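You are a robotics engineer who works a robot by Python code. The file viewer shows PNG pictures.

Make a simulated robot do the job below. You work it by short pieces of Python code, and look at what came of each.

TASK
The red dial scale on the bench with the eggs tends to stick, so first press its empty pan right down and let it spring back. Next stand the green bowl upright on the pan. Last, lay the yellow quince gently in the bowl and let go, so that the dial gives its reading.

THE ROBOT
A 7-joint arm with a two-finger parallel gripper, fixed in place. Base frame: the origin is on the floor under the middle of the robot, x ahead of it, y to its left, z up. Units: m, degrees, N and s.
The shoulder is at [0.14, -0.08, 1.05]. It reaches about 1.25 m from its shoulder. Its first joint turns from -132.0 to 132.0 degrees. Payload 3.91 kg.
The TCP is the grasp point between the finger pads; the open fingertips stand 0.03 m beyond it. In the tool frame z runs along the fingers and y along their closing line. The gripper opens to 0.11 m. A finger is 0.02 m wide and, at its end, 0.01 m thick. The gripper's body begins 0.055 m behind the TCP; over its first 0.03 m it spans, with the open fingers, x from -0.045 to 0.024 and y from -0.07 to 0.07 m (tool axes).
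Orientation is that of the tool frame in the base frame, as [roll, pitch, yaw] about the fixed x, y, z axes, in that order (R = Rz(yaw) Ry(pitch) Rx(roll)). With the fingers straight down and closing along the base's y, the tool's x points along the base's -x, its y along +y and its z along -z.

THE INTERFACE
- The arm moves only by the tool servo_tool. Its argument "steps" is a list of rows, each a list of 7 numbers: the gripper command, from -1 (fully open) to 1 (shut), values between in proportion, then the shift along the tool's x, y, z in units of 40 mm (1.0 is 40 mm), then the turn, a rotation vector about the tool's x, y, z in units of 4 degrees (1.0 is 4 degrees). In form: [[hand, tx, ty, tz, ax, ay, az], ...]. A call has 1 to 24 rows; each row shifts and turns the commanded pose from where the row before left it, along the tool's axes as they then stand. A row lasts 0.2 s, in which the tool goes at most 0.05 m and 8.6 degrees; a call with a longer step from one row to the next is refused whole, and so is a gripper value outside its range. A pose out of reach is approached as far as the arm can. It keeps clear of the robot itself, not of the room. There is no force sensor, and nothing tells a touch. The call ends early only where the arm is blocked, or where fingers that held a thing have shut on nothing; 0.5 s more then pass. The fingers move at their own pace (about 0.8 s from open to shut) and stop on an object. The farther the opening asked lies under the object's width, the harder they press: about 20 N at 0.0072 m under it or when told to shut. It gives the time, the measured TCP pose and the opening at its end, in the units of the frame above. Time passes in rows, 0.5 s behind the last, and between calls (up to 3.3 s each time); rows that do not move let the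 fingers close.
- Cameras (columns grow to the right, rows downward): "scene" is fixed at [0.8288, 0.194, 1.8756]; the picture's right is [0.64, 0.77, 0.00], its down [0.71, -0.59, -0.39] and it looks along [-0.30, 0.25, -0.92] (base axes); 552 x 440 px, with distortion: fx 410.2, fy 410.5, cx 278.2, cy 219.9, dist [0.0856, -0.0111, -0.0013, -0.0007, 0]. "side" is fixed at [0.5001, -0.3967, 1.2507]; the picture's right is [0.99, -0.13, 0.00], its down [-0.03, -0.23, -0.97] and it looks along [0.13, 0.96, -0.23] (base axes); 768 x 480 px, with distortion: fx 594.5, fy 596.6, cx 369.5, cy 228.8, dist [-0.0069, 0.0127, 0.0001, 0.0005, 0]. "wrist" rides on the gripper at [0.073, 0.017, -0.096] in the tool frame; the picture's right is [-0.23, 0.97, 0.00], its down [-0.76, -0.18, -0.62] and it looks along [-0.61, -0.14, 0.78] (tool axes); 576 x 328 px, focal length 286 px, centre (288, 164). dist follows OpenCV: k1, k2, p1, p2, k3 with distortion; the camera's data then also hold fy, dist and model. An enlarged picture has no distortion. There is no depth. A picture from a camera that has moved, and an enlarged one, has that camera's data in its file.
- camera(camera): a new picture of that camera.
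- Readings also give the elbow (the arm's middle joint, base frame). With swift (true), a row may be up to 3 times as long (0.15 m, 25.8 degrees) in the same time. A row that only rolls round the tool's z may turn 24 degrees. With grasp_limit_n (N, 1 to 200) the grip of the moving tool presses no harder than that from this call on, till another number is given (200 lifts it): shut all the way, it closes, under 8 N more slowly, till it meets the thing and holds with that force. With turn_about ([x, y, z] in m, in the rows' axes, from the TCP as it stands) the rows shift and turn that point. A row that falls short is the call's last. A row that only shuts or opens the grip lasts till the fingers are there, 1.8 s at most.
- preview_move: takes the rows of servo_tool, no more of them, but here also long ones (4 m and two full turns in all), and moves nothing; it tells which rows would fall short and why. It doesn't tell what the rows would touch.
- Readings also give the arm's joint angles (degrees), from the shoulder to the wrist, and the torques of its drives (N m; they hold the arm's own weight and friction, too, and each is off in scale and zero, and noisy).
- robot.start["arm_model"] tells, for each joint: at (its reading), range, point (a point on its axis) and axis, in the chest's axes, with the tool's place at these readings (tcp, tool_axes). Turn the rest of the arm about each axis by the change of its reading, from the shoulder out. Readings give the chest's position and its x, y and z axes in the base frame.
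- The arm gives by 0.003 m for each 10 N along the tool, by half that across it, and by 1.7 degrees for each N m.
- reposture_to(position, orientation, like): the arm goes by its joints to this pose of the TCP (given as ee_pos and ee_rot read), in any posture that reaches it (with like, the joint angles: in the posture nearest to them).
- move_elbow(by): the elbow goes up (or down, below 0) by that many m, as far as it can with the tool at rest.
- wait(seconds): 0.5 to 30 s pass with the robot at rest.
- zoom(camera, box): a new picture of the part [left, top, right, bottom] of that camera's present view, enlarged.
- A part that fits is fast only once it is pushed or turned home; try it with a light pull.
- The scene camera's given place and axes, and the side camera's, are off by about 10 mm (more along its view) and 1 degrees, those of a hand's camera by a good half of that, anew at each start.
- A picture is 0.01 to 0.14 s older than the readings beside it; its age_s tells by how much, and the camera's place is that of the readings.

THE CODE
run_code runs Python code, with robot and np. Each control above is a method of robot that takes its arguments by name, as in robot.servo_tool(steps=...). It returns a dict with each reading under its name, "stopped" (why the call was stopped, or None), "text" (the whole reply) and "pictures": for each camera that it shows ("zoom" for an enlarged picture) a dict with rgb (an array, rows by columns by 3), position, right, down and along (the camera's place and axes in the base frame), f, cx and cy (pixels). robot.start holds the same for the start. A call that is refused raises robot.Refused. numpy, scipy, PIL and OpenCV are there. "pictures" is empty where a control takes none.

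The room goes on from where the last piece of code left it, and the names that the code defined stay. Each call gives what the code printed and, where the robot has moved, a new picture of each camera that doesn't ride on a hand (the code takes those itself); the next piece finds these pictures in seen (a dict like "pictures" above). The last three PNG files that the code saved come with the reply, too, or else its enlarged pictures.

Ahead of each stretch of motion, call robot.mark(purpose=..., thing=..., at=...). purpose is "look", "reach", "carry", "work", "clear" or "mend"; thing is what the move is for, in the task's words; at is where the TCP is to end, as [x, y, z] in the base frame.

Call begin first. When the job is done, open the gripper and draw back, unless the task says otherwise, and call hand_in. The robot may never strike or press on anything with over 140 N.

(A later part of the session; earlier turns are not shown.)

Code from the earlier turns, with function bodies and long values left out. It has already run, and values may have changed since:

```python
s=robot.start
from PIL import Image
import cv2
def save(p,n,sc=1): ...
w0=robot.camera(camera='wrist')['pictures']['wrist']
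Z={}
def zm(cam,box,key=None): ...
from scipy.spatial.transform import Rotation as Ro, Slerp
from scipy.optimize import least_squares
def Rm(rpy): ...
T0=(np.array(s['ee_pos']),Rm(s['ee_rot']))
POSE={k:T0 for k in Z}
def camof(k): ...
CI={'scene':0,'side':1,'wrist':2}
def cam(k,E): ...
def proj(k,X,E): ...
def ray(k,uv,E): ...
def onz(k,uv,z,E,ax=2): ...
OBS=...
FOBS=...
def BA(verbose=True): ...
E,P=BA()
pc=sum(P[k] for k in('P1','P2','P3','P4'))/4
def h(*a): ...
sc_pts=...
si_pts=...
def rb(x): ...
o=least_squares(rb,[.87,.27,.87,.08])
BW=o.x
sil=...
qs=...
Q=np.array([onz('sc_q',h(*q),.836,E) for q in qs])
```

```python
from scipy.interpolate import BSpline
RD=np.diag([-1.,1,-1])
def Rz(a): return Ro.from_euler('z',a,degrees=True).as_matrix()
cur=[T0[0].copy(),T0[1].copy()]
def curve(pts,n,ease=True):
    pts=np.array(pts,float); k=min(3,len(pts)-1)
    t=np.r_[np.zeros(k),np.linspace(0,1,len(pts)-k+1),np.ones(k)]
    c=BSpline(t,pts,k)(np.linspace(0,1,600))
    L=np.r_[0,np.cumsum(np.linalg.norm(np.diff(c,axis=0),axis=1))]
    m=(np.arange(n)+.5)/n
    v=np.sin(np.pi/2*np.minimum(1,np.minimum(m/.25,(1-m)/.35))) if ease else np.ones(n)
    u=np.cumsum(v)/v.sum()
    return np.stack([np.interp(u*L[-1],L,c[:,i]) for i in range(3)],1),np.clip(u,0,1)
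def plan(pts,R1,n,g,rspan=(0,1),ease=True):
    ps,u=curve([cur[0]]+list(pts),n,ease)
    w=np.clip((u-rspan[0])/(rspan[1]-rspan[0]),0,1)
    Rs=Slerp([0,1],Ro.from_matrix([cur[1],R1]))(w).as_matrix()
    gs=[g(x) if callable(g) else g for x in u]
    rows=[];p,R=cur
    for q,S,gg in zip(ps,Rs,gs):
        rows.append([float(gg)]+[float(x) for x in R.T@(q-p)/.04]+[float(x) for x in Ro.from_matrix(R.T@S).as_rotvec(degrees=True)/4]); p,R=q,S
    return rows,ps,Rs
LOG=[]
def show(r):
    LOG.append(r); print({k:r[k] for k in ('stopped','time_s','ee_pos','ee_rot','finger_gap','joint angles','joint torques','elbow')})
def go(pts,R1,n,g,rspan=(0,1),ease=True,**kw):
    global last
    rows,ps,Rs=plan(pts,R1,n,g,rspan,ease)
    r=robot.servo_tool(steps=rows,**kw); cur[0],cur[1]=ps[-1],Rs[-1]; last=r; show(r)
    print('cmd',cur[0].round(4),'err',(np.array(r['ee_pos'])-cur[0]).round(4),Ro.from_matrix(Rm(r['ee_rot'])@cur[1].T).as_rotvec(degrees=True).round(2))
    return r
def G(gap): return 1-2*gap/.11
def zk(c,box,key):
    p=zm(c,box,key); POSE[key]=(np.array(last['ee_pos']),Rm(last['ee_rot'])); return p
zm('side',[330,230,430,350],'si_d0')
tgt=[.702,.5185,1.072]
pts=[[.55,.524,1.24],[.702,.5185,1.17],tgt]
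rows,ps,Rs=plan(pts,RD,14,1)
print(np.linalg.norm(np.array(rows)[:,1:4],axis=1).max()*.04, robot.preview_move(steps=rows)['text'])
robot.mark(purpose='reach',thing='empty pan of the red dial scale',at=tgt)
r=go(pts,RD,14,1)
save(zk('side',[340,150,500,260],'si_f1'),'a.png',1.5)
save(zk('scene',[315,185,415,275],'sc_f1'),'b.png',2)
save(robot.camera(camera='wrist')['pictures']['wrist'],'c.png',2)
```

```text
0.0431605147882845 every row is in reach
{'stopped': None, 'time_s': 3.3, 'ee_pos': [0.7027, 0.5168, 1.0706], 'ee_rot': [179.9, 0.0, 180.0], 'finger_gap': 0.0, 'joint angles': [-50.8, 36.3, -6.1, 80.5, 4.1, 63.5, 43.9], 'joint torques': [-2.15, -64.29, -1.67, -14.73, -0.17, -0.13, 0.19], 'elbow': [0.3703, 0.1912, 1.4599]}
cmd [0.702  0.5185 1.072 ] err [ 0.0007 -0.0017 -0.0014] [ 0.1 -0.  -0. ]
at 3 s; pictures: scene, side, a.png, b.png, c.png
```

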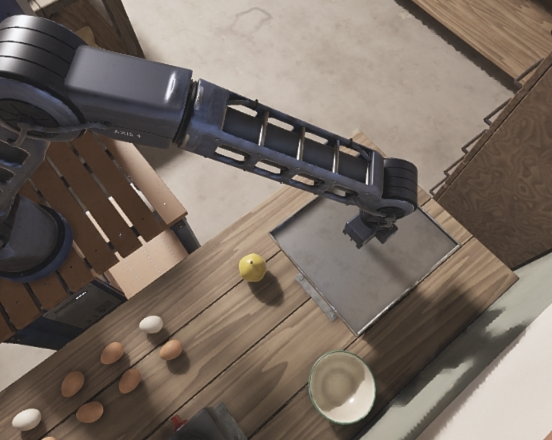

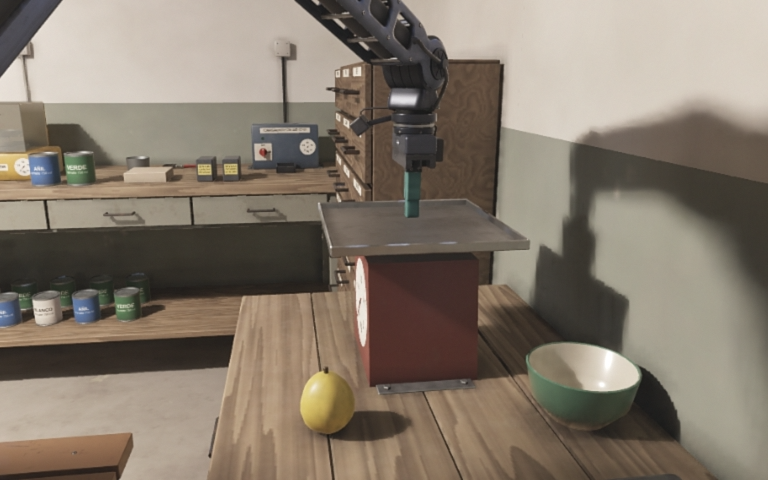

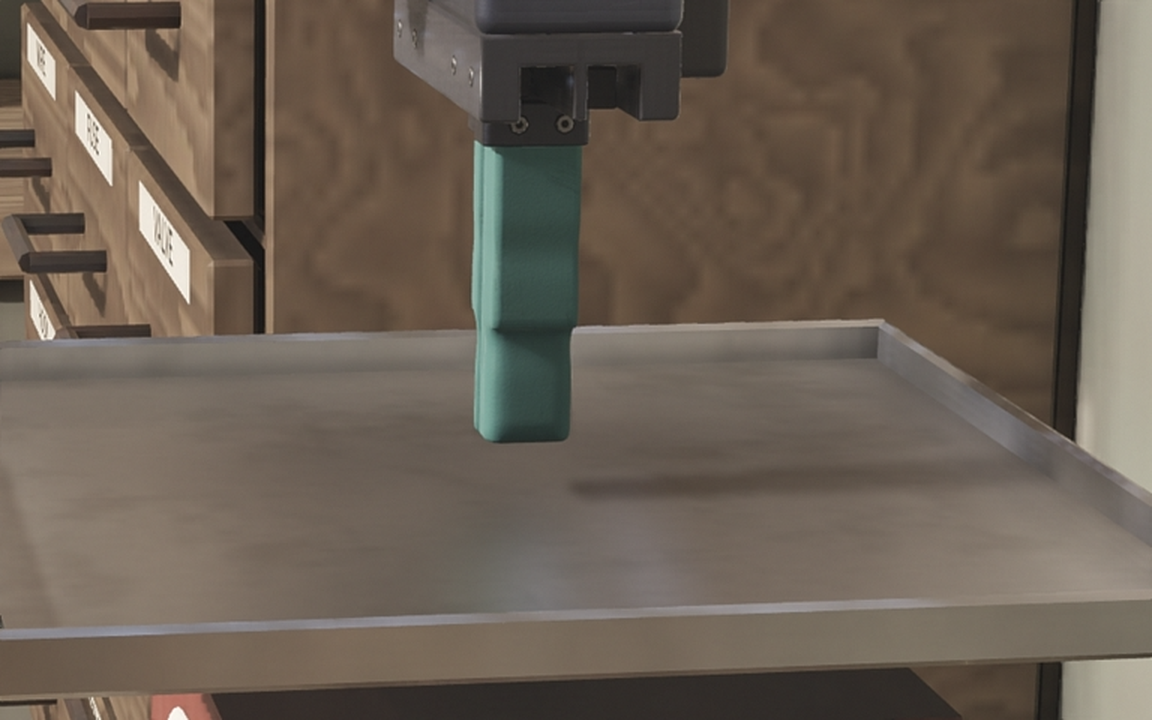

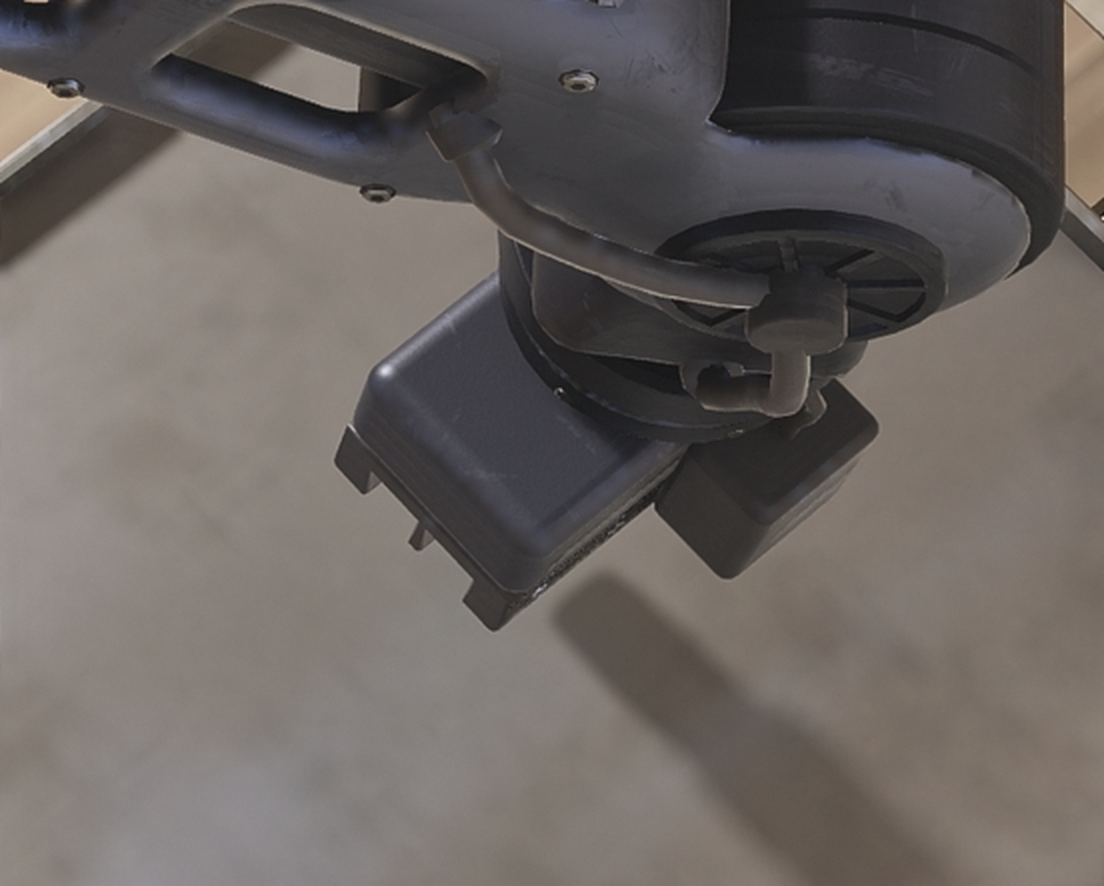

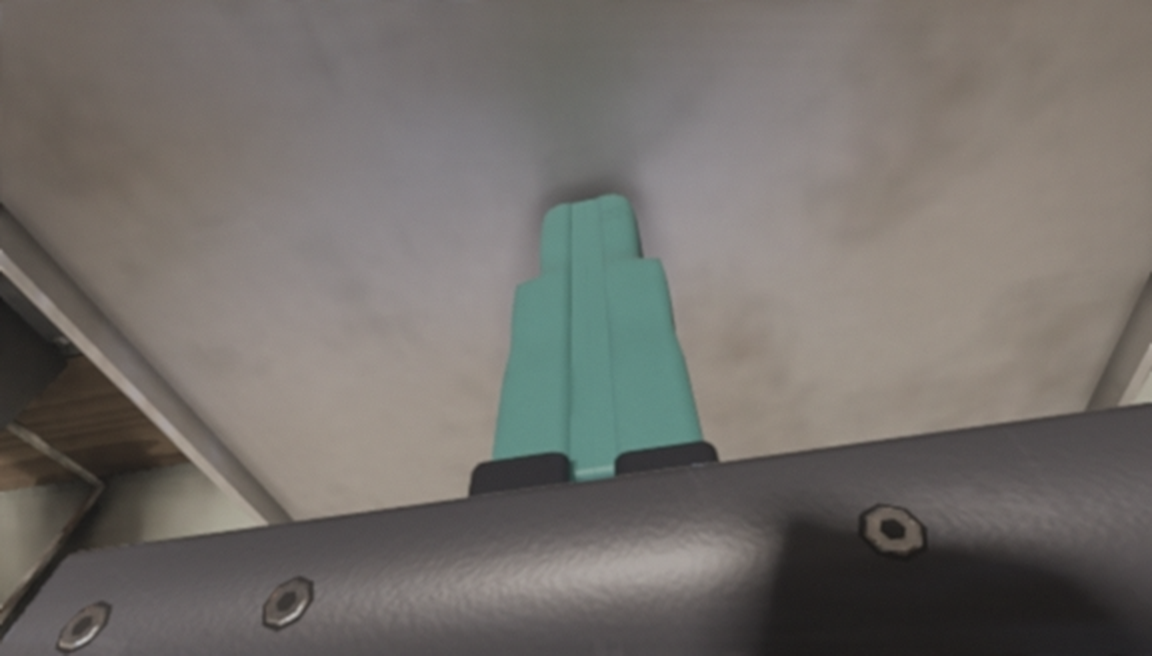

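```python
p,R=POSE['si_f1']
print([ (proj('si_f1',p+R@np.array([a,-.009,.03]),E)*1.5).round(0) for a in (.009,-.009)])
zk('side',[300,20,520,230],'si_arm')
tgt=[.702,.5185,1.030]
robot.mark(purpose='work',thing='press the empty pan right down',at=tgt)
r=go([tgt],RD,8,1)
save(zk('side',[310,170,540,300],'si_pan1'),'a.png',2)
a=zk('side',[330,230,430,350],'si_d1')
Image.fromarray(np.hstack([Z['si_d0']['rgb'][:,200:500],a['rgb'][:,200:500]])).resize((1200,960),Image.LANCZOS).save('b.png')
save(Z['si_arm'],'c.png',2)
```

```text
[array([493., 447.]), array([566., 445.])]
{'stopped': None, 'time_s': 5.2, 'ee_pos': [0.7008, 0.5178, 1.0436], 'ee_rot': [179.6, 0.1, 180.0], 'finger_gap': 0.0, 'joint angles': [-50.6, 37.3, -5.8, 82.0, 4.3, 60.5, 43.8], 'joint torques': [-1.13, -27.59, 0.33, 0.75, -0.18, -0.05, 0.17], 'elbow': [0.3735, 0.1971, 1.4519]}
cmd [0.702  0.5185 1.03  ] err [-0.0012 -0.0007  0.0136] [ 0.4 -0.1  0. ]
at 5 s; pictures: scene, side, a.png, b.png, c.png
```

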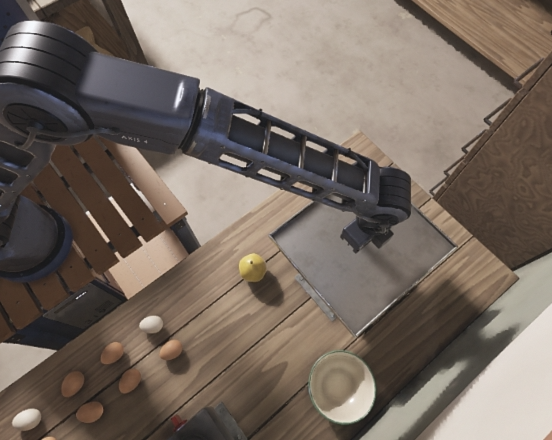

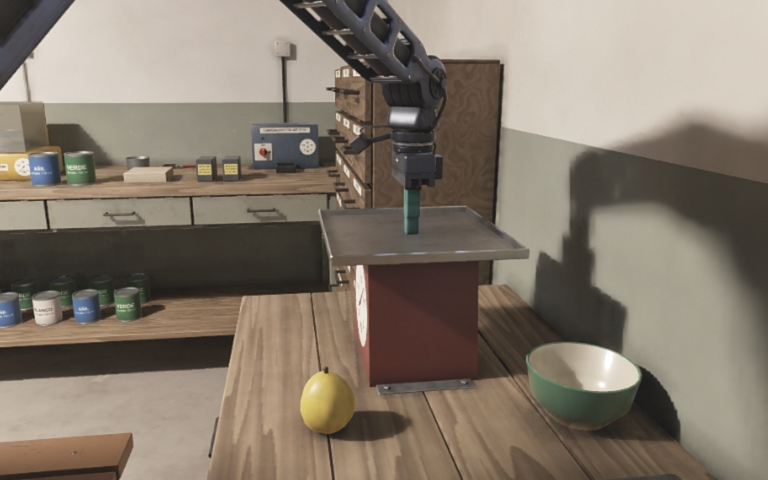

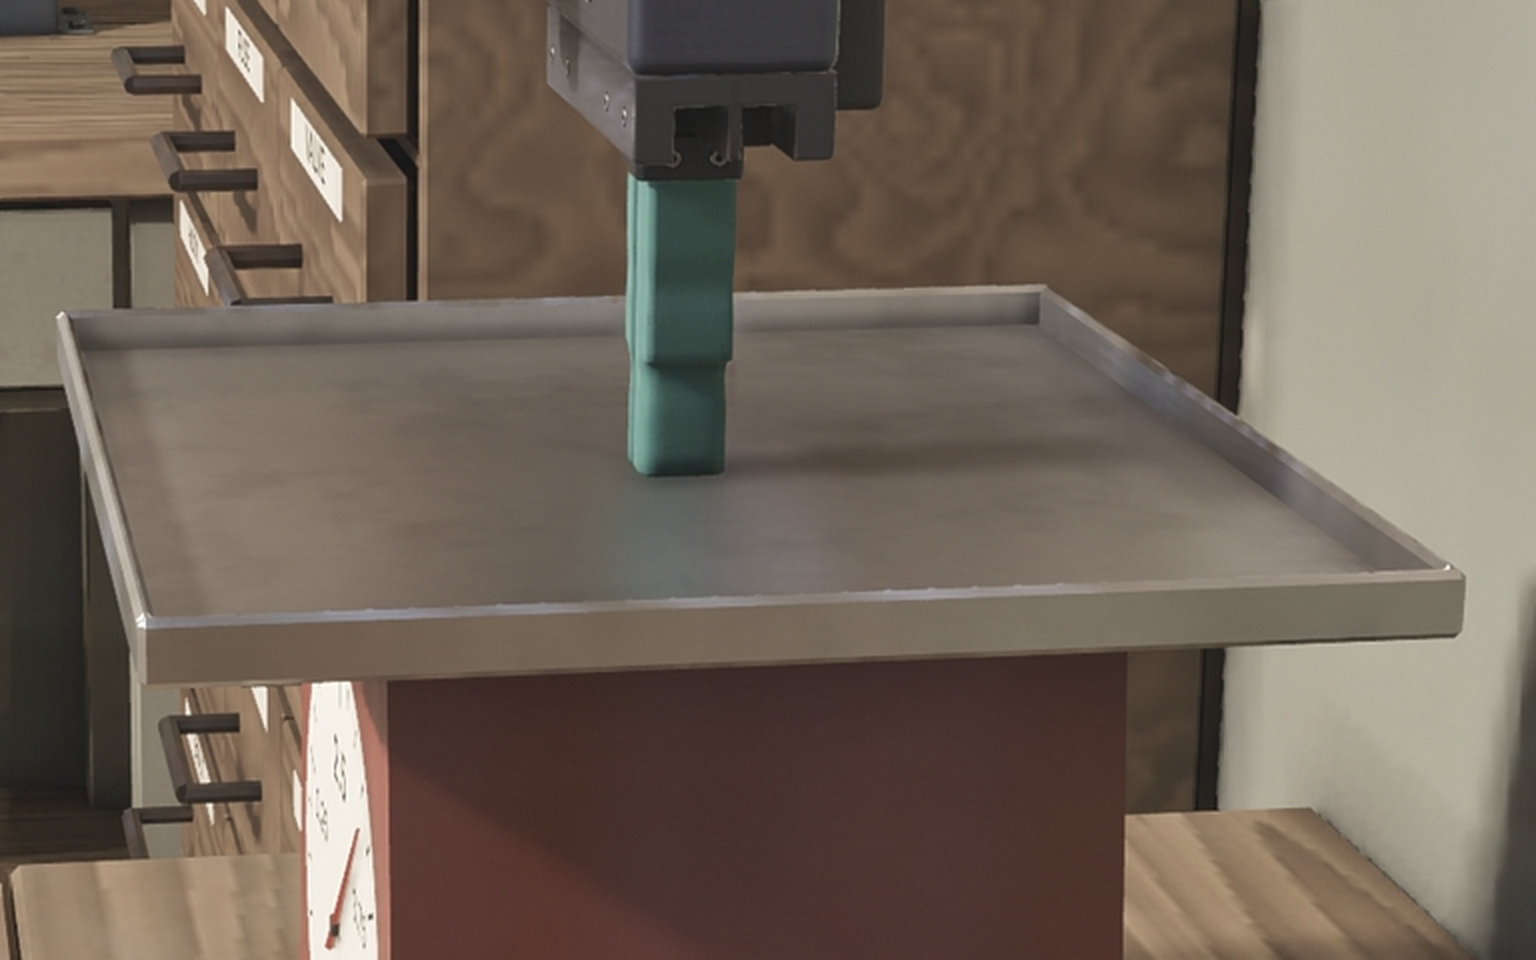

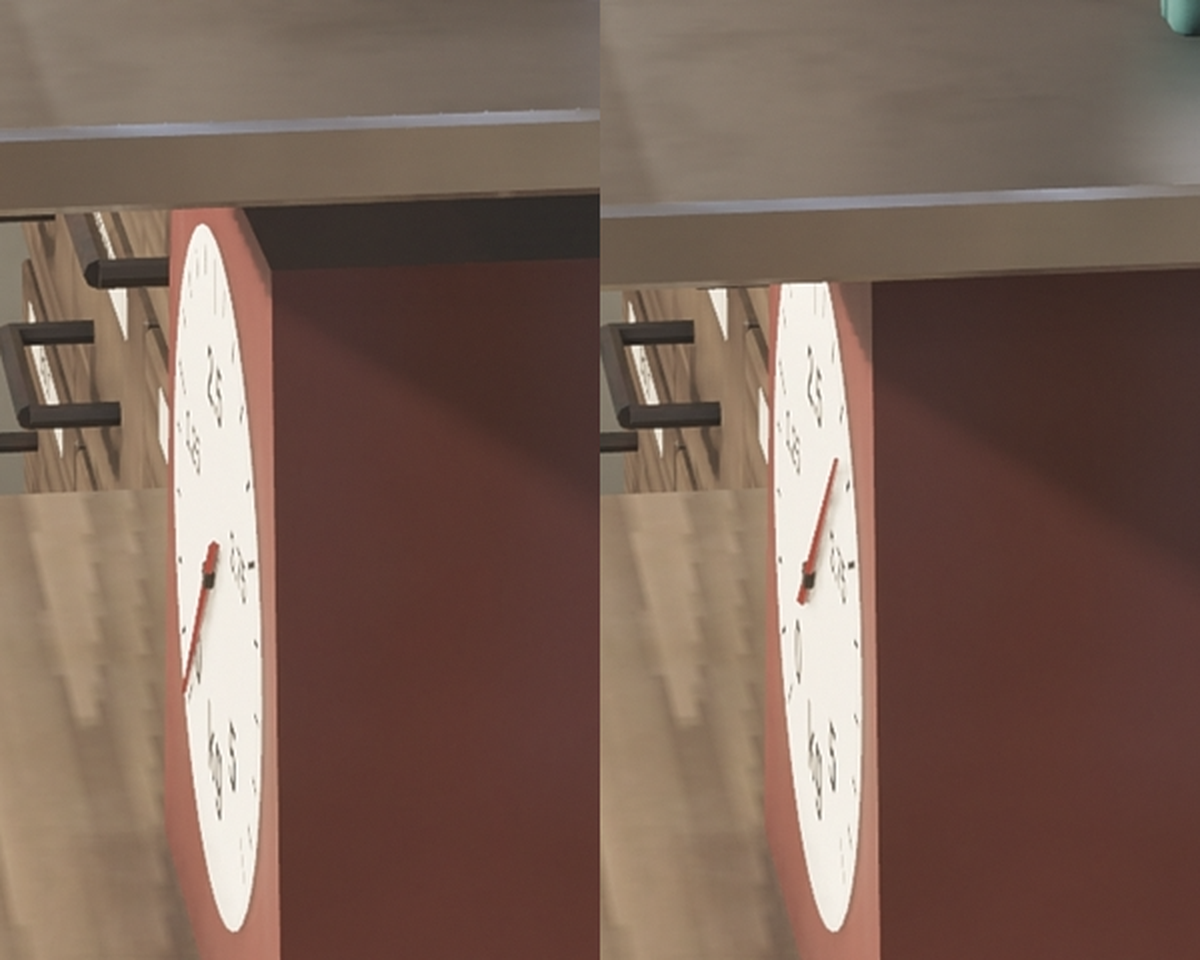

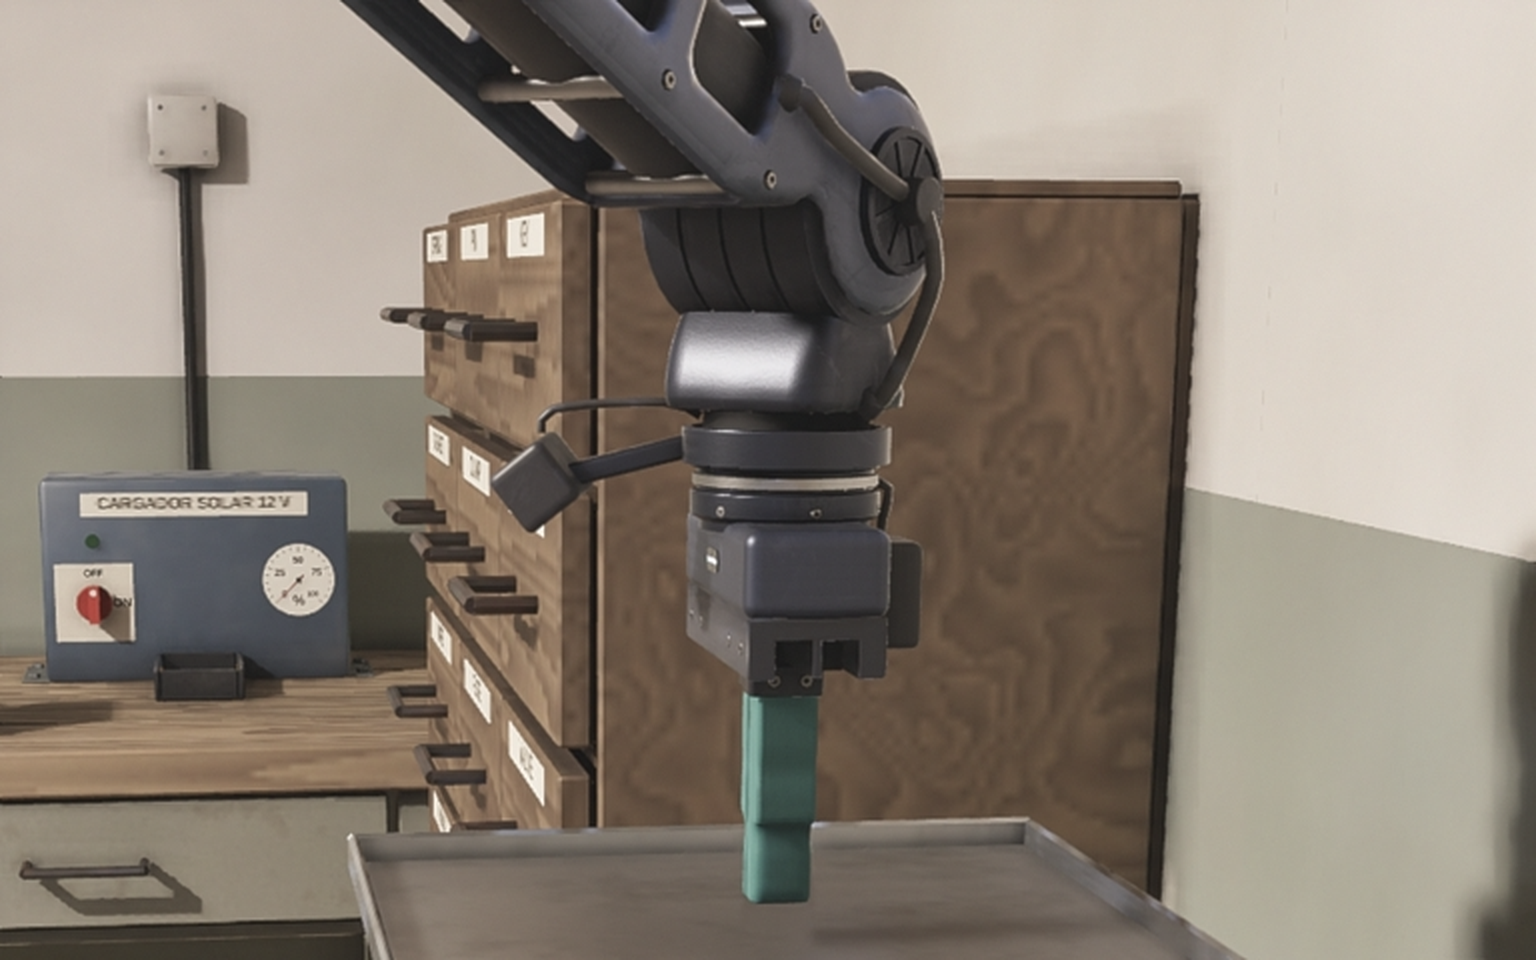

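```python
def sink(key):
    a=cv2.cvtColor(Z['si_pan']['rgb'],cv2.COLOR_RGB2GRAY).astype(np.float32); b=cv2.cvtColor(Z[key]['rgb'],cv2.COLOR_RGB2GRAY).astype(np.float32)
    out=[]
    for im in (a,b):
        zs=[]
        for u in range(250,500,10):
            col=im[270:400,u-2:u+3].mean(1); d=-np.diff(col); i=d.argmax(); w=d[i-2:i+3].clip(0); v=270+1+(w*np.arange(i-2,i+3)).sum()/w.sum()
            zs.append(onz('si_pan',(u+.5,v),.370,E,1)[2])
        out.append(np.median(zs))
    return out[0]-out[1]
print(sink('si_pan1'))
tgt=[.702,.5185,1.011]
robot.mark(purpose='work',thing='press the empty pan right down',at=[.702,.5185,1.035])
r=go([tgt],RD,5,1)
save(zk('side',[310,170,540,300],'si_pan2'),'a.png',1)
a=zk('side',[330,230,430,350],'si_d2')
Image.fromarray(np.hstack([Z['si_d1']['rgb'][:,200:500],a['rgb'][:,200:500]])).resize((1200,960),Image.LANCZOS).save('b.png')
print(sink('si_pan2'))
```

```text
Traceback (most recent call last):
  File "code11", line 11, in <module>
    print(sink('si_pan1'))
          ~~~~^^^^^^^^^^^
  File "code11", line 7, in sink
    col=im[270:400,u-2:u+3].mean(1); d=-np.diff(col); i=d.argmax(); w=d[i-2:i+3].clip(0); v=270+1+(w*np.arange(i-2,i+3)).sum()/w.sum()
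                                                                                                   ~^~~~~~~~~~~~~~~~~~~
ValueError: operands could not be broadcast together with shapes (0,) (5,)
at 5 s; pictures: none, as the robot has not moved
```

```python
def sink(key):
    a=cv2.cvtColor(Z['si_pan']['rgb'],cv2.COLOR_RGB2GRAY).astype(np.float32); b=cv2.cvtColor(Z[key]['rgb'],cv2.COLOR_RGB2GRAY).astype(np.float32)
    m=cv2.matchTemplate(b[230:380,670:750],a[245:295,680:742],cv2.TM_CCOEFF_NORMED)
    i,j=np.unravel_index(m.argmax(),m.shape); di=0.5*(m[i-1,j]-m[i+1,j])/(m[i-1,j]-2*m[i,j]+m[i+1,j])
    return round(onz('si_pan',(734,255.5),P['P4'][1],E,1)[2]-onz('si_pan',(734+j-10,255.5+i+di-15),P['P4'][1],E,1)[2],5),round(float(m.max()),3)
print(sink('si_pan1'))
tgt=[.702,.5185,1.011]
robot.mark(purpose='work',thing='press the empty pan right down',at=[.702,.5185,1.035])
r=go([tgt],RD,5,1)
save(zk('side',[310,170,540,300],'si_pan2'),'a.png',1)
a=zk('side',[330,230,430,350],'si_d2')
Image.fromarray(np.hstack([Z['si_d1']['rgb'][:,200:500],a['rgb'][:,200:500]])).resize((1200,960),Image.LANCZOS).save('b.png')
print(sink('si_pan2'))
```

```text
(np.float64(0.01318), 0.983)
{'stopped': None, 'time_s': 6.6, 'ee_pos': [0.7022, 0.5185, 1.0353], 'ee_rot': [179.7, 0.1, 180.0], 'finger_gap': 0.0, 'joint angles': [-50.5, 37.9, -5.7, 82.3, 4.3, 59.9, 43.8], 'joint torques': [-1.61, -1.99, 0.87, 8.42, -0.23, -1.14, 0.2], 'elbow': [0.3768, 0.1997, 1.4474]}
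cmd [0.702  0.5185 1.011 ] err [0.0002 0.     0.0243] [ 0.3 -0.1  0. ]
(np.float64(0.02207), 0.956)
at 7 s; pictures: scene, side, a.png, b.png
```

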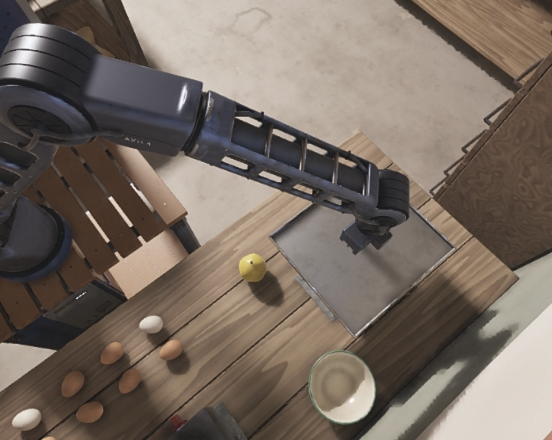

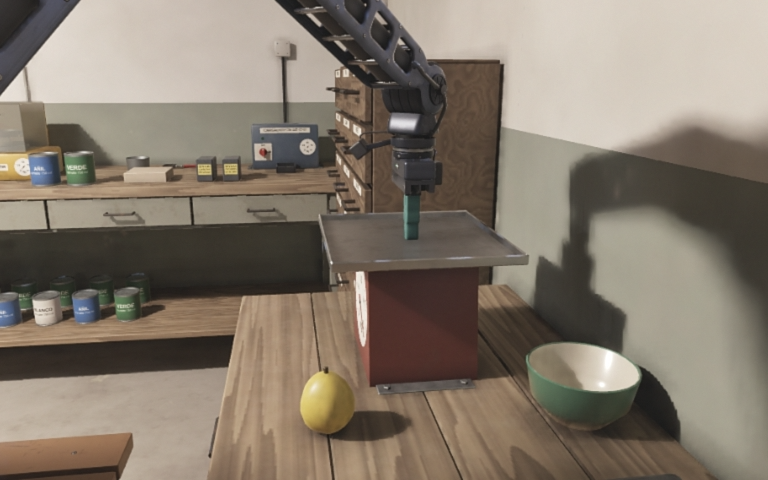

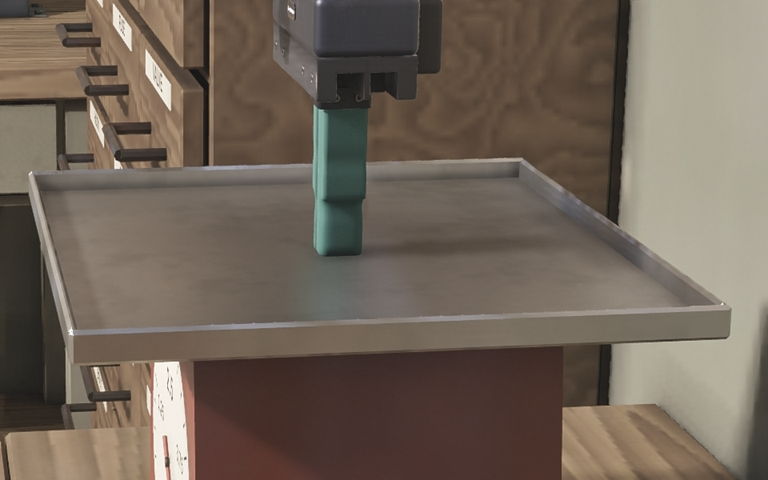

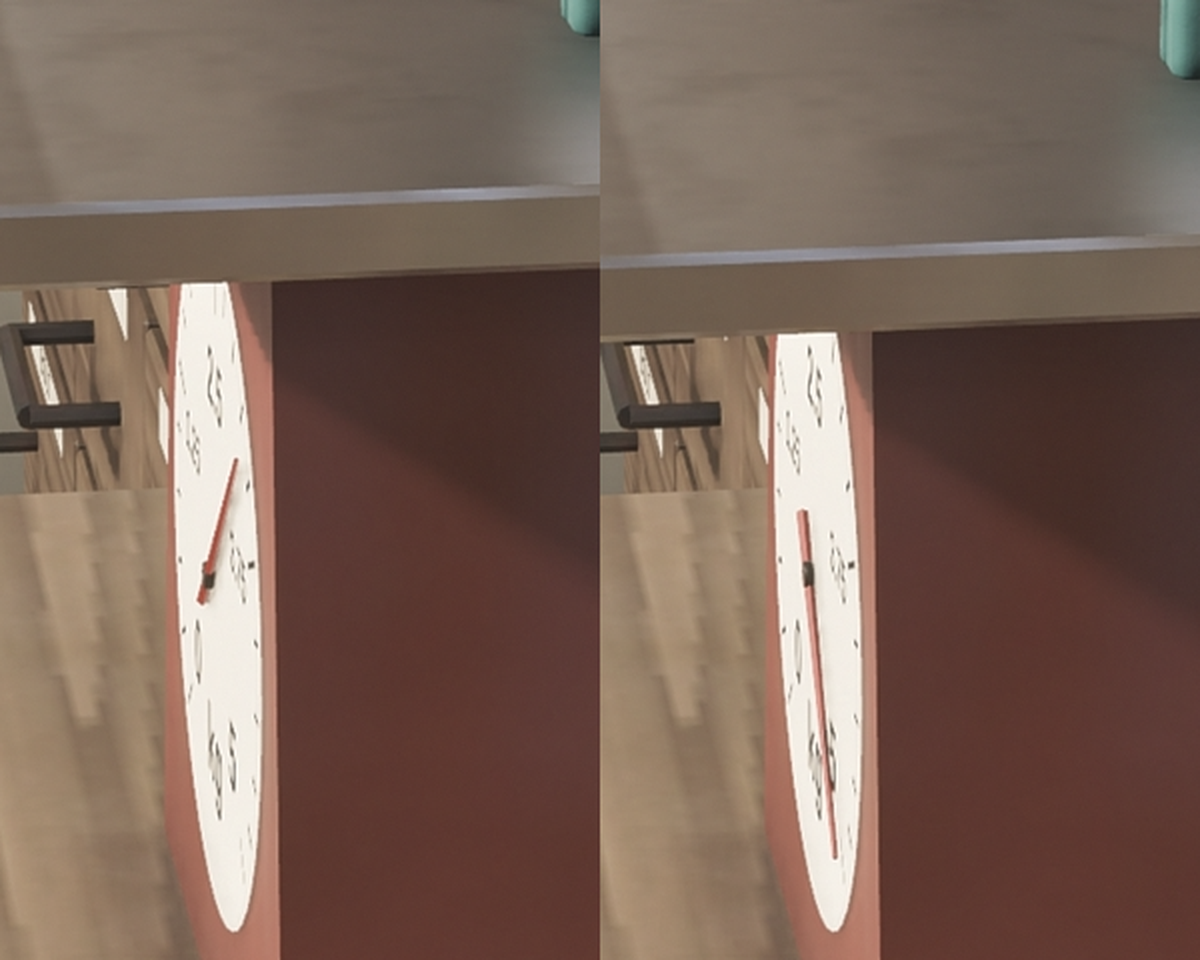

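```python
tgt=[.702,.5185,1.004]
robot.mark(purpose='work',thing='press the empty pan right down',at=[.702,.5185,1.033])
r=go([tgt],RD,3,1)
save(zk('side',[310,170,540,300],'si_pan3'),'a.png',1)
a=zk('side',[330,230,430,350],'si_d3')
Image.fromarray(np.hstack([Z['si_d2']['rgb'][:,200:500],a['rgb'][:,200:500]])).resize((1200,960),Image.LANCZOS).save('b.png')
print(sink('si_pan3'))
```

```text
{'stopped': None, 'time_s': 7.5, 'ee_pos': [0.701, 0.518, 1.0319], 'ee_rot': [179.6, 0.2, 180.0], 'finger_gap': 0.0, 'joint angles': [-50.5, 38.0, -5.7, 82.4, 4.3, 59.5, 43.8], 'joint torques': [-0.98, 6.24, 1.2, 12.1, -0.16, -1.28, 0.21], 'elbow': [0.3772, 0.2012, 1.4508]}
cmd [0.702  0.5185 1.004 ] err [-0.001  -0.0005  0.0279] [ 0.4 -0.2  0. ]
(np.float64(0.02497), 0.981)
at 8 s; pictures: scene, side, a.png, b.png
```

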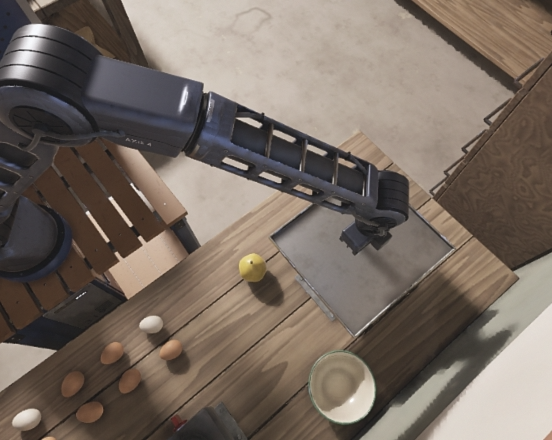

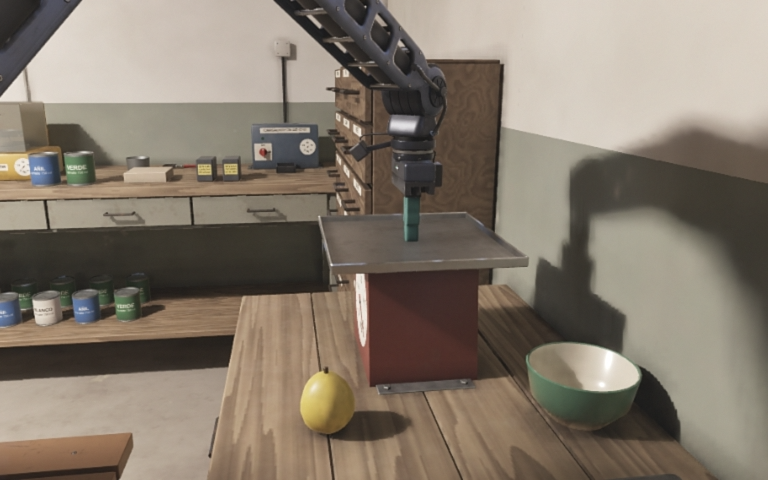

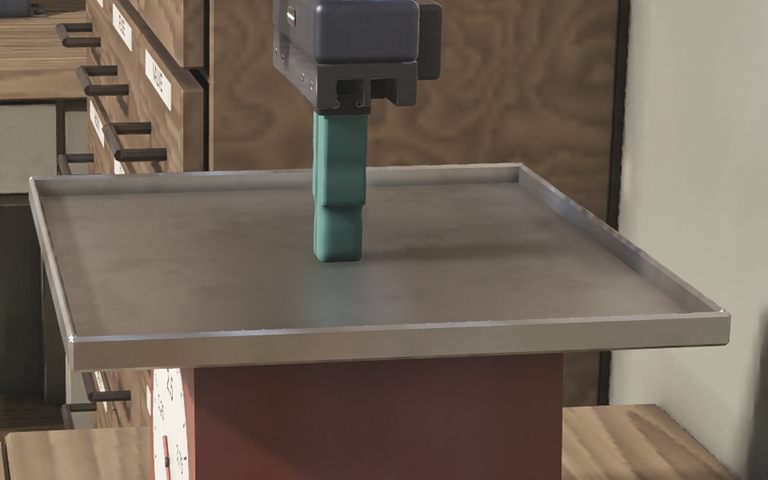

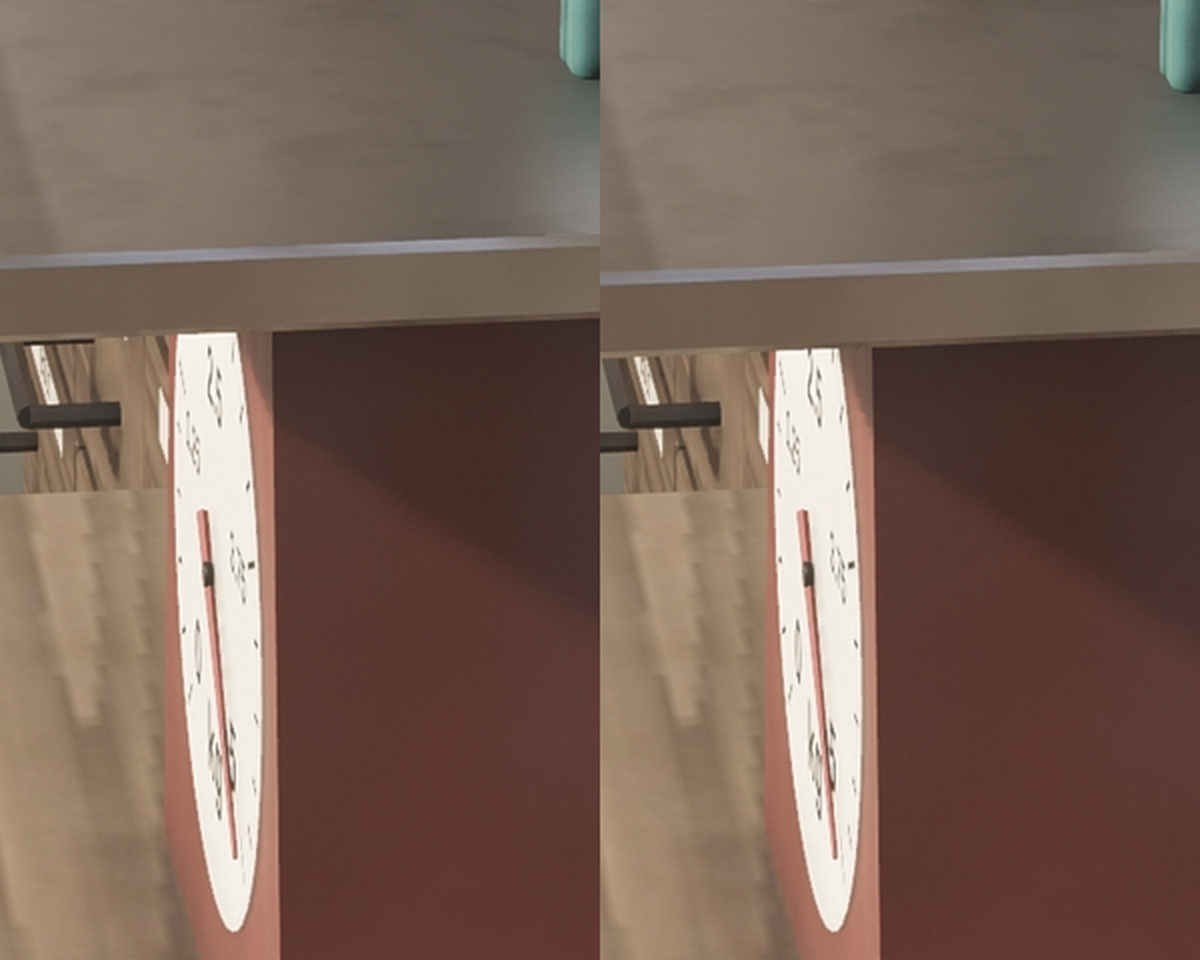

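```python
tgt=[.702,.5185,0.9995]
r=go([tgt],RD,2,1)
zk('side',[310,170,540,300],'si_pan4')
print(sink('si_pan4'))
```

```text
{'stopped': None, 'time_s': 8.2, 'ee_pos': [0.7015, 0.5178, 1.0294], 'ee_rot': [179.6, 0.2, 180.0], 'finger_gap': 0.0, 'joint angles': [-50.4, 38.1, -5.7, 82.5, 4.3, 59.3, 43.8], 'joint torques': [-0.78, 12.89, 0.14, 13.85, -0.45, -1.43, 0.07], 'elbow': [0.3802, 0.2022, 1.4484]}
cmd [0.702  0.5185 0.9995] err [-0.0005 -0.0007  0.0299] [ 0.4 -0.2  0. ]
(np.float64(0.02715), 0.979)
at 8 s; pictures: scene, side, 040_zoom.png
```

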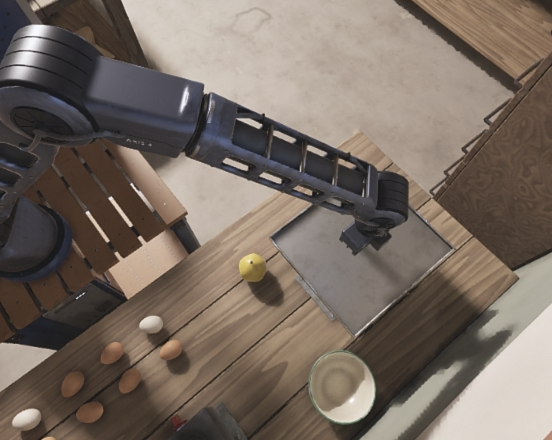

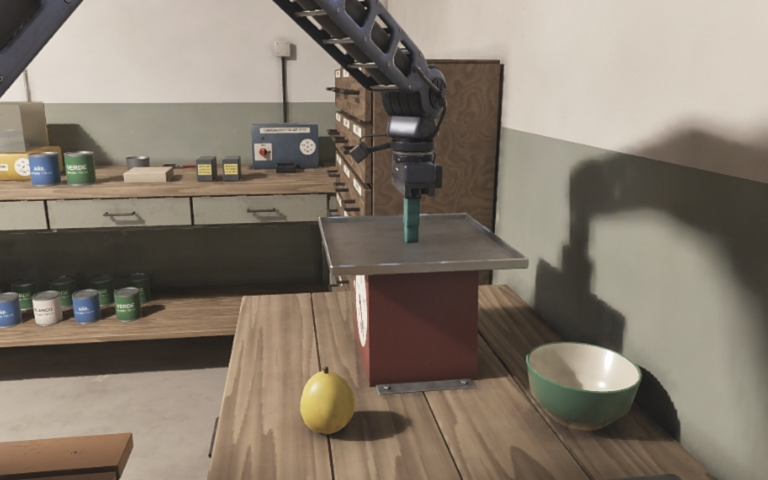

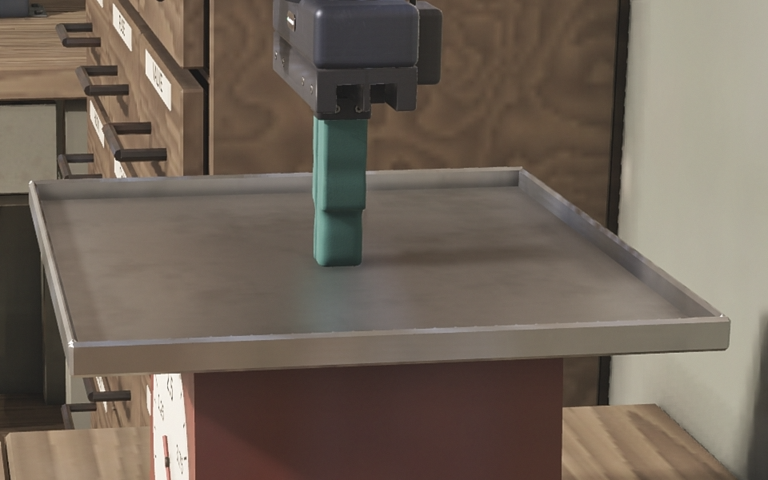

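```python
print('top near corners by x:',onz('si_pan',h(388,671),P['S1'][0],E,0),onz('si_pan',h(1127,643),.7905,E,0))
print('front face edge in wrist view',[onz('w0',h(*q),P['S1'][0],E,0).round(4) for q in [(401,208),(426,443),(799,137),(835,378)]])
am=s['arm_model']
def fk(q):
    pts=np.array(am['point']);ax=np.array(am['axis']);tcp=np.array(am['tcp']);TA=np.array(am['tool_axes'])
    for i in range(7):
        R=Ro.from_rotvec(ax[i]/np.linalg.norm(ax[i])*np.radians(q[i]-am['at'][i])).as_matrix();c=pts[i].copy()
        pts[i+1:]=(pts[i+1:]-c)@R.T+c;ax[i+1:]=ax[i+1:]@R.T;tcp=R@(tcp-c)+c
    o=np.array(s['chest position']);return pts+o,ax,tcp+o
for r in LOG[1:]:
    pts,ax,tcp=fk(r['joint angles']);J=np.cross(ax,tcp-[0,0,.03]-pts)
    dt=np.array(r['joint torques'])-LOG[0]['joint torques'];w=1/(np.array([2,2,1,1,.4,.4,.3])+.07*abs(dt))
    F=np.linalg.lstsq(-J*w[:,None],dt*w,rcond=None)[0];print(F.round(1),(dt+J@F).round(1))
print(J.round(2))
for key,tip in (('si_d0',(184,692)),('si_d1',(236,459)),('si_d2',(235,858))):
    hub=onz(key,(200+208/2,577/2),.5185,E,1); t=onz(key,(200+tip[0]/2,tip[1]/2),hub[0],E,0); print(key,hub.round(4),(t-hub).round(4),np.degrees(np.arctan2(-(t-hub)[1],(t-hub)[2])))
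```

```text
top near corners by x: [0.6204667  0.43506596 0.9908711 ] [0.7905     0.43736027 0.98961082]
front face edge in wrist view [array([0.6205, 0.4186, 0.7996]), array([0.6205, 0.436 , 0.9652]), array([0.6205, 0.6178, 0.8019]), array([0.6205, 0.6005, 0.9654])]
[-0.1 -0.6 38.7] [ 1.3  5.   0.5 -2.  -0.   0.1 -0. ]
[-3.5 -3.9 63.6] [ 0.6 10.5  0.4 -3.4 -0.1  0.2  0. ]
[-4.1 -4.4 73. ] [ 1.2 10.9  0.5 -3.6 -0.   0.2  0. ]
[-5.5 -4.  78.5] [ 0.3 13.2  0.2 -4.  -0.   0.2 -0.1]
[[ 0.6  -0.56  0.  ]
 [-0.03 -0.04 -0.82]
 [-0.5   0.46 -0.03]
 [-0.29 -0.34 -0.45]
 [-0.14  0.15  0.  ]
 [-0.17 -0.16 -0.  ]
 [-0.    0.    0.  ]]
si_d0 [0.6187 0.5185 0.8992] [ 0.      0.0427 -0.0426] -134.9296382671869
si_d1 [0.6187 0.5185 0.8992] [ 0.     -0.0447  0.0413] 47.263419440231566
si_d2 [0.6187 0.5185 0.8992] [ 0.     -0.0423 -0.0434] 135.76202507387646
at 8 s; pictures: none, as the robot has not moved
```

```python
tgt=[.702,.5185,0.9915]
robot.mark(purpose='work',thing='press the empty pan right down',at=[.702,.5185,1.027])
r=go([tgt],RD,3,1)
zk('side',[310,170,540,300],'si_pan5')
print(sink('si_pan5'))
def force(r,r0):
    pts,ax,tcp=fk(r['joint angles']);J=np.cross(ax,tcp-[0,0,.03]-pts)
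    dt=np.array(r['joint torques'])-r0['joint torques'];w=1/(np.array([2,2,1,1,.4,.4,.3])+.07*abs(dt))
    return np.linalg.lstsq(-J*w[:,None],dt*w,rcond=None)[0].round(1)
print(force(r,LOG[0]))
```

```text
{'stopped': 'stopped in row 3: the arm was blocked; the commanded pose is now the measured one', 'time_s': 9.1, 'ee_pos': [0.7008, 0.5229, 1.0444], 'ee_rot': [179.1, 0.1, -179.9], 'finger_gap': 0.0111, 'joint angles': [-50.4, 37.5, -5.4, 81.8, 4.5, 60.2, 43.8], 'joint torques': [6.62, -30.32, -8.09, 5.66, -2.12, 1.18, 0.15], 'elbow': [0.3753, 0.1976, 1.4513]}
cmd [0.702  0.5185 0.9915] err [-0.0012  0.0044  0.0529] [ 0.9 -0.1  0.1]
(np.float64(0.01398), 0.991)
[-3.8 11.1 39.7]
at 9 s; pictures: scene, side, 043_zoom.png
```

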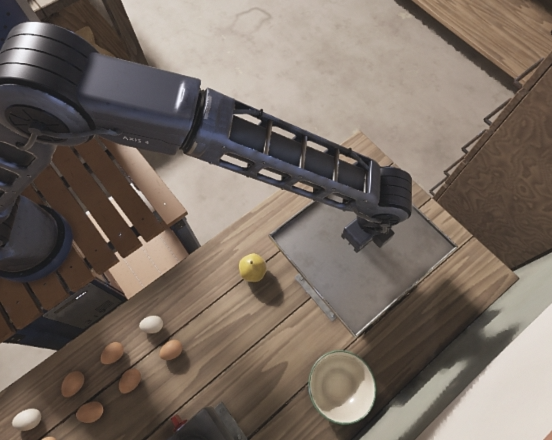

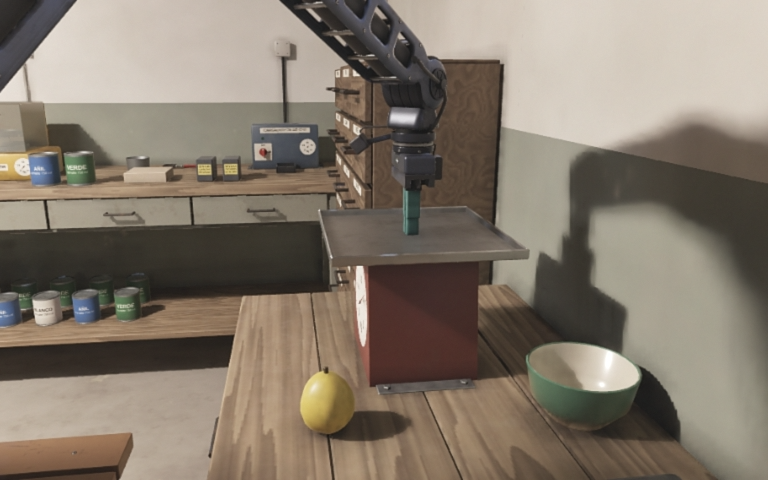

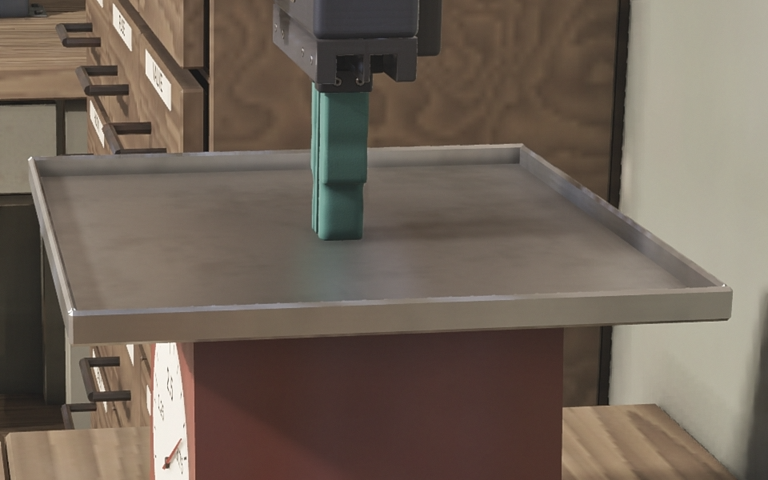

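```python
r=robot.camera(camera='wrist'); print(r['text']); print({k:v for k,v in r.items() if k not in('pictures','text')})
w=r['pictures']['wrist']; save(w,'a.png',1.5)
def tool_from_wrist(w):
    A0=np.array([w0['right'],w0['down'],w0['along']]).T; A=np.array([w['right'],w['down'],w['along']]).T
    R=Ro.from_matrix(A@A0.T@T0[1]).as_matrix(); off=T0[1].T@(w0['position']-T0[0]); return w['position']-R@off,R
p,R=tool_from_wrist(w); print(p,Ro.from_matrix(R).as_euler('xyz',degrees=True))
save(zk('side',[310,170,540,300],'si_pan6'),'b.png'); print(sink('si_pan6'))
print(robot.preview_move(steps=[[1,0,0,0,0,0,0]]))
```

```text
taken
{'stopped': None, 'taken': ''}
[0.7020235  0.51893318 1.04219082] [ 179.28152671    0.16083775 -179.92925458]
(np.float64(0.01398), 0.991)
{'stopped': None, 'text': 'every row is in reach', 'every row is in reach': '', 'pictures': {}}
at 9 s; pictures: scene, side, a.png, b.png
```

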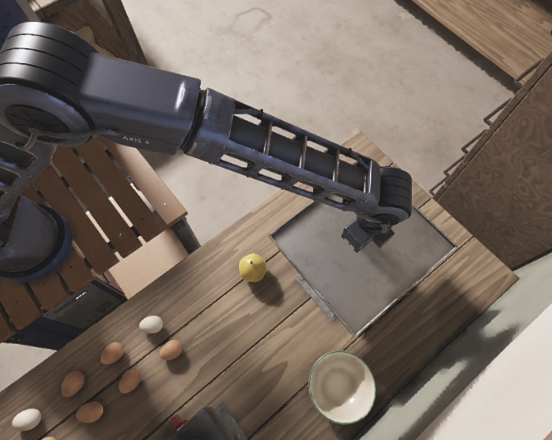

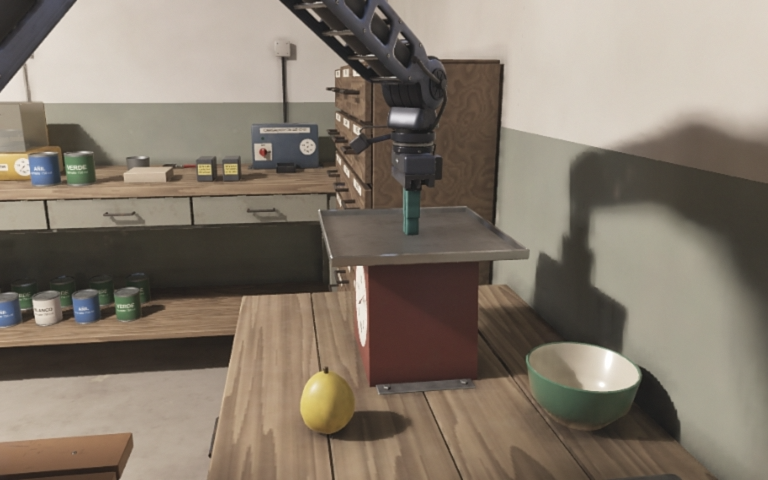

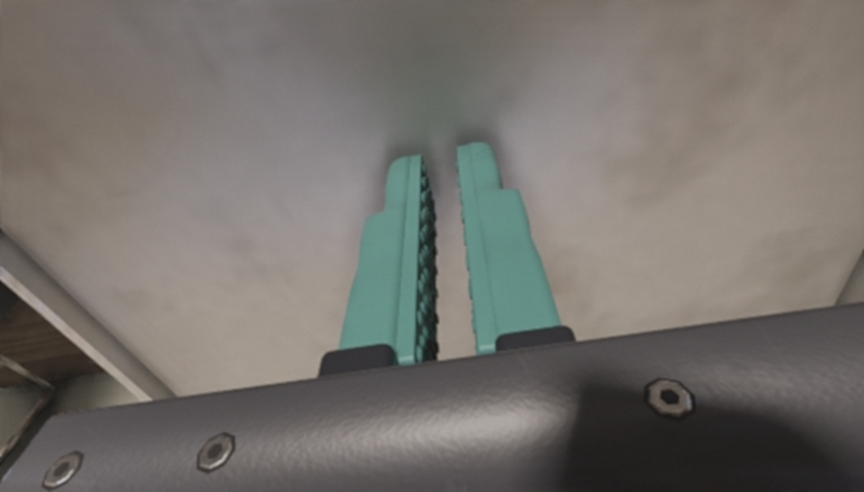

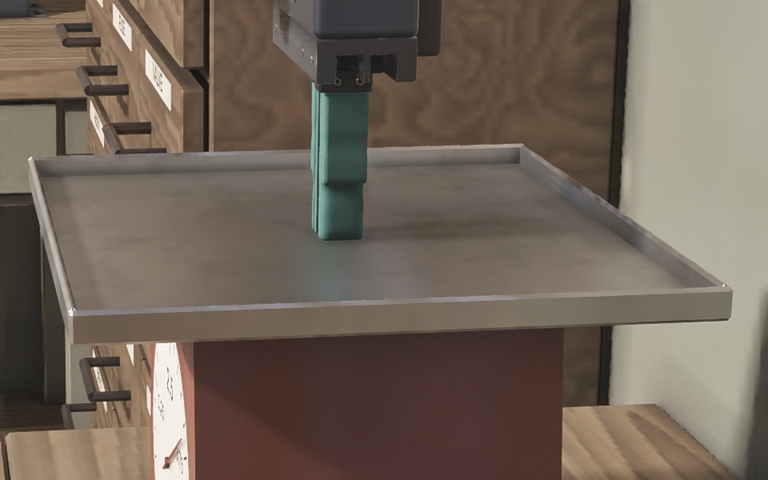

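```python
cur[0]=np.array([.7015,.518,1.0283]); cur[1]=Rm([179.6,.2,180])
robot.mark(purpose='work',thing='press the empty pan right down',at=[.702,.5185,1.027])
r=go([cur[0]-[0,0,.038]],cur[1],4,G(.012),ease=False)
save(zk('side',[310,170,540,300],'si_pan7'),'a.png')
print(sink('si_pan7'),force(r,LOG[0]))
```

```text
{'stopped': 'stopped in row 4: the arm was blocked; the commanded pose is now the measured one', 'time_s': 10.6, 'ee_pos': [0.7016, 0.5241, 1.0433], 'ee_rot': [179.1, 0.0, 180.0], 'finger_gap': 0.0131, 'joint angles': [-50.3, 37.7, -5.2, 81.5, 4.4, 60.4, 44.1], 'joint torques': [3.23, -28.78, -5.61, -0.62, -1.13, -0.69, 0.34], 'elbow': [0.3774, 0.2005, 1.4507]}
cmd [0.7015 0.518  0.9903] err [0.0001 0.0061 0.053 ] [0.5 0.2 0. ]
(np.float64(0.01385), 0.982) [-6.6  2.  37. ]
at 11 s; pictures: scene, side, a.png
```

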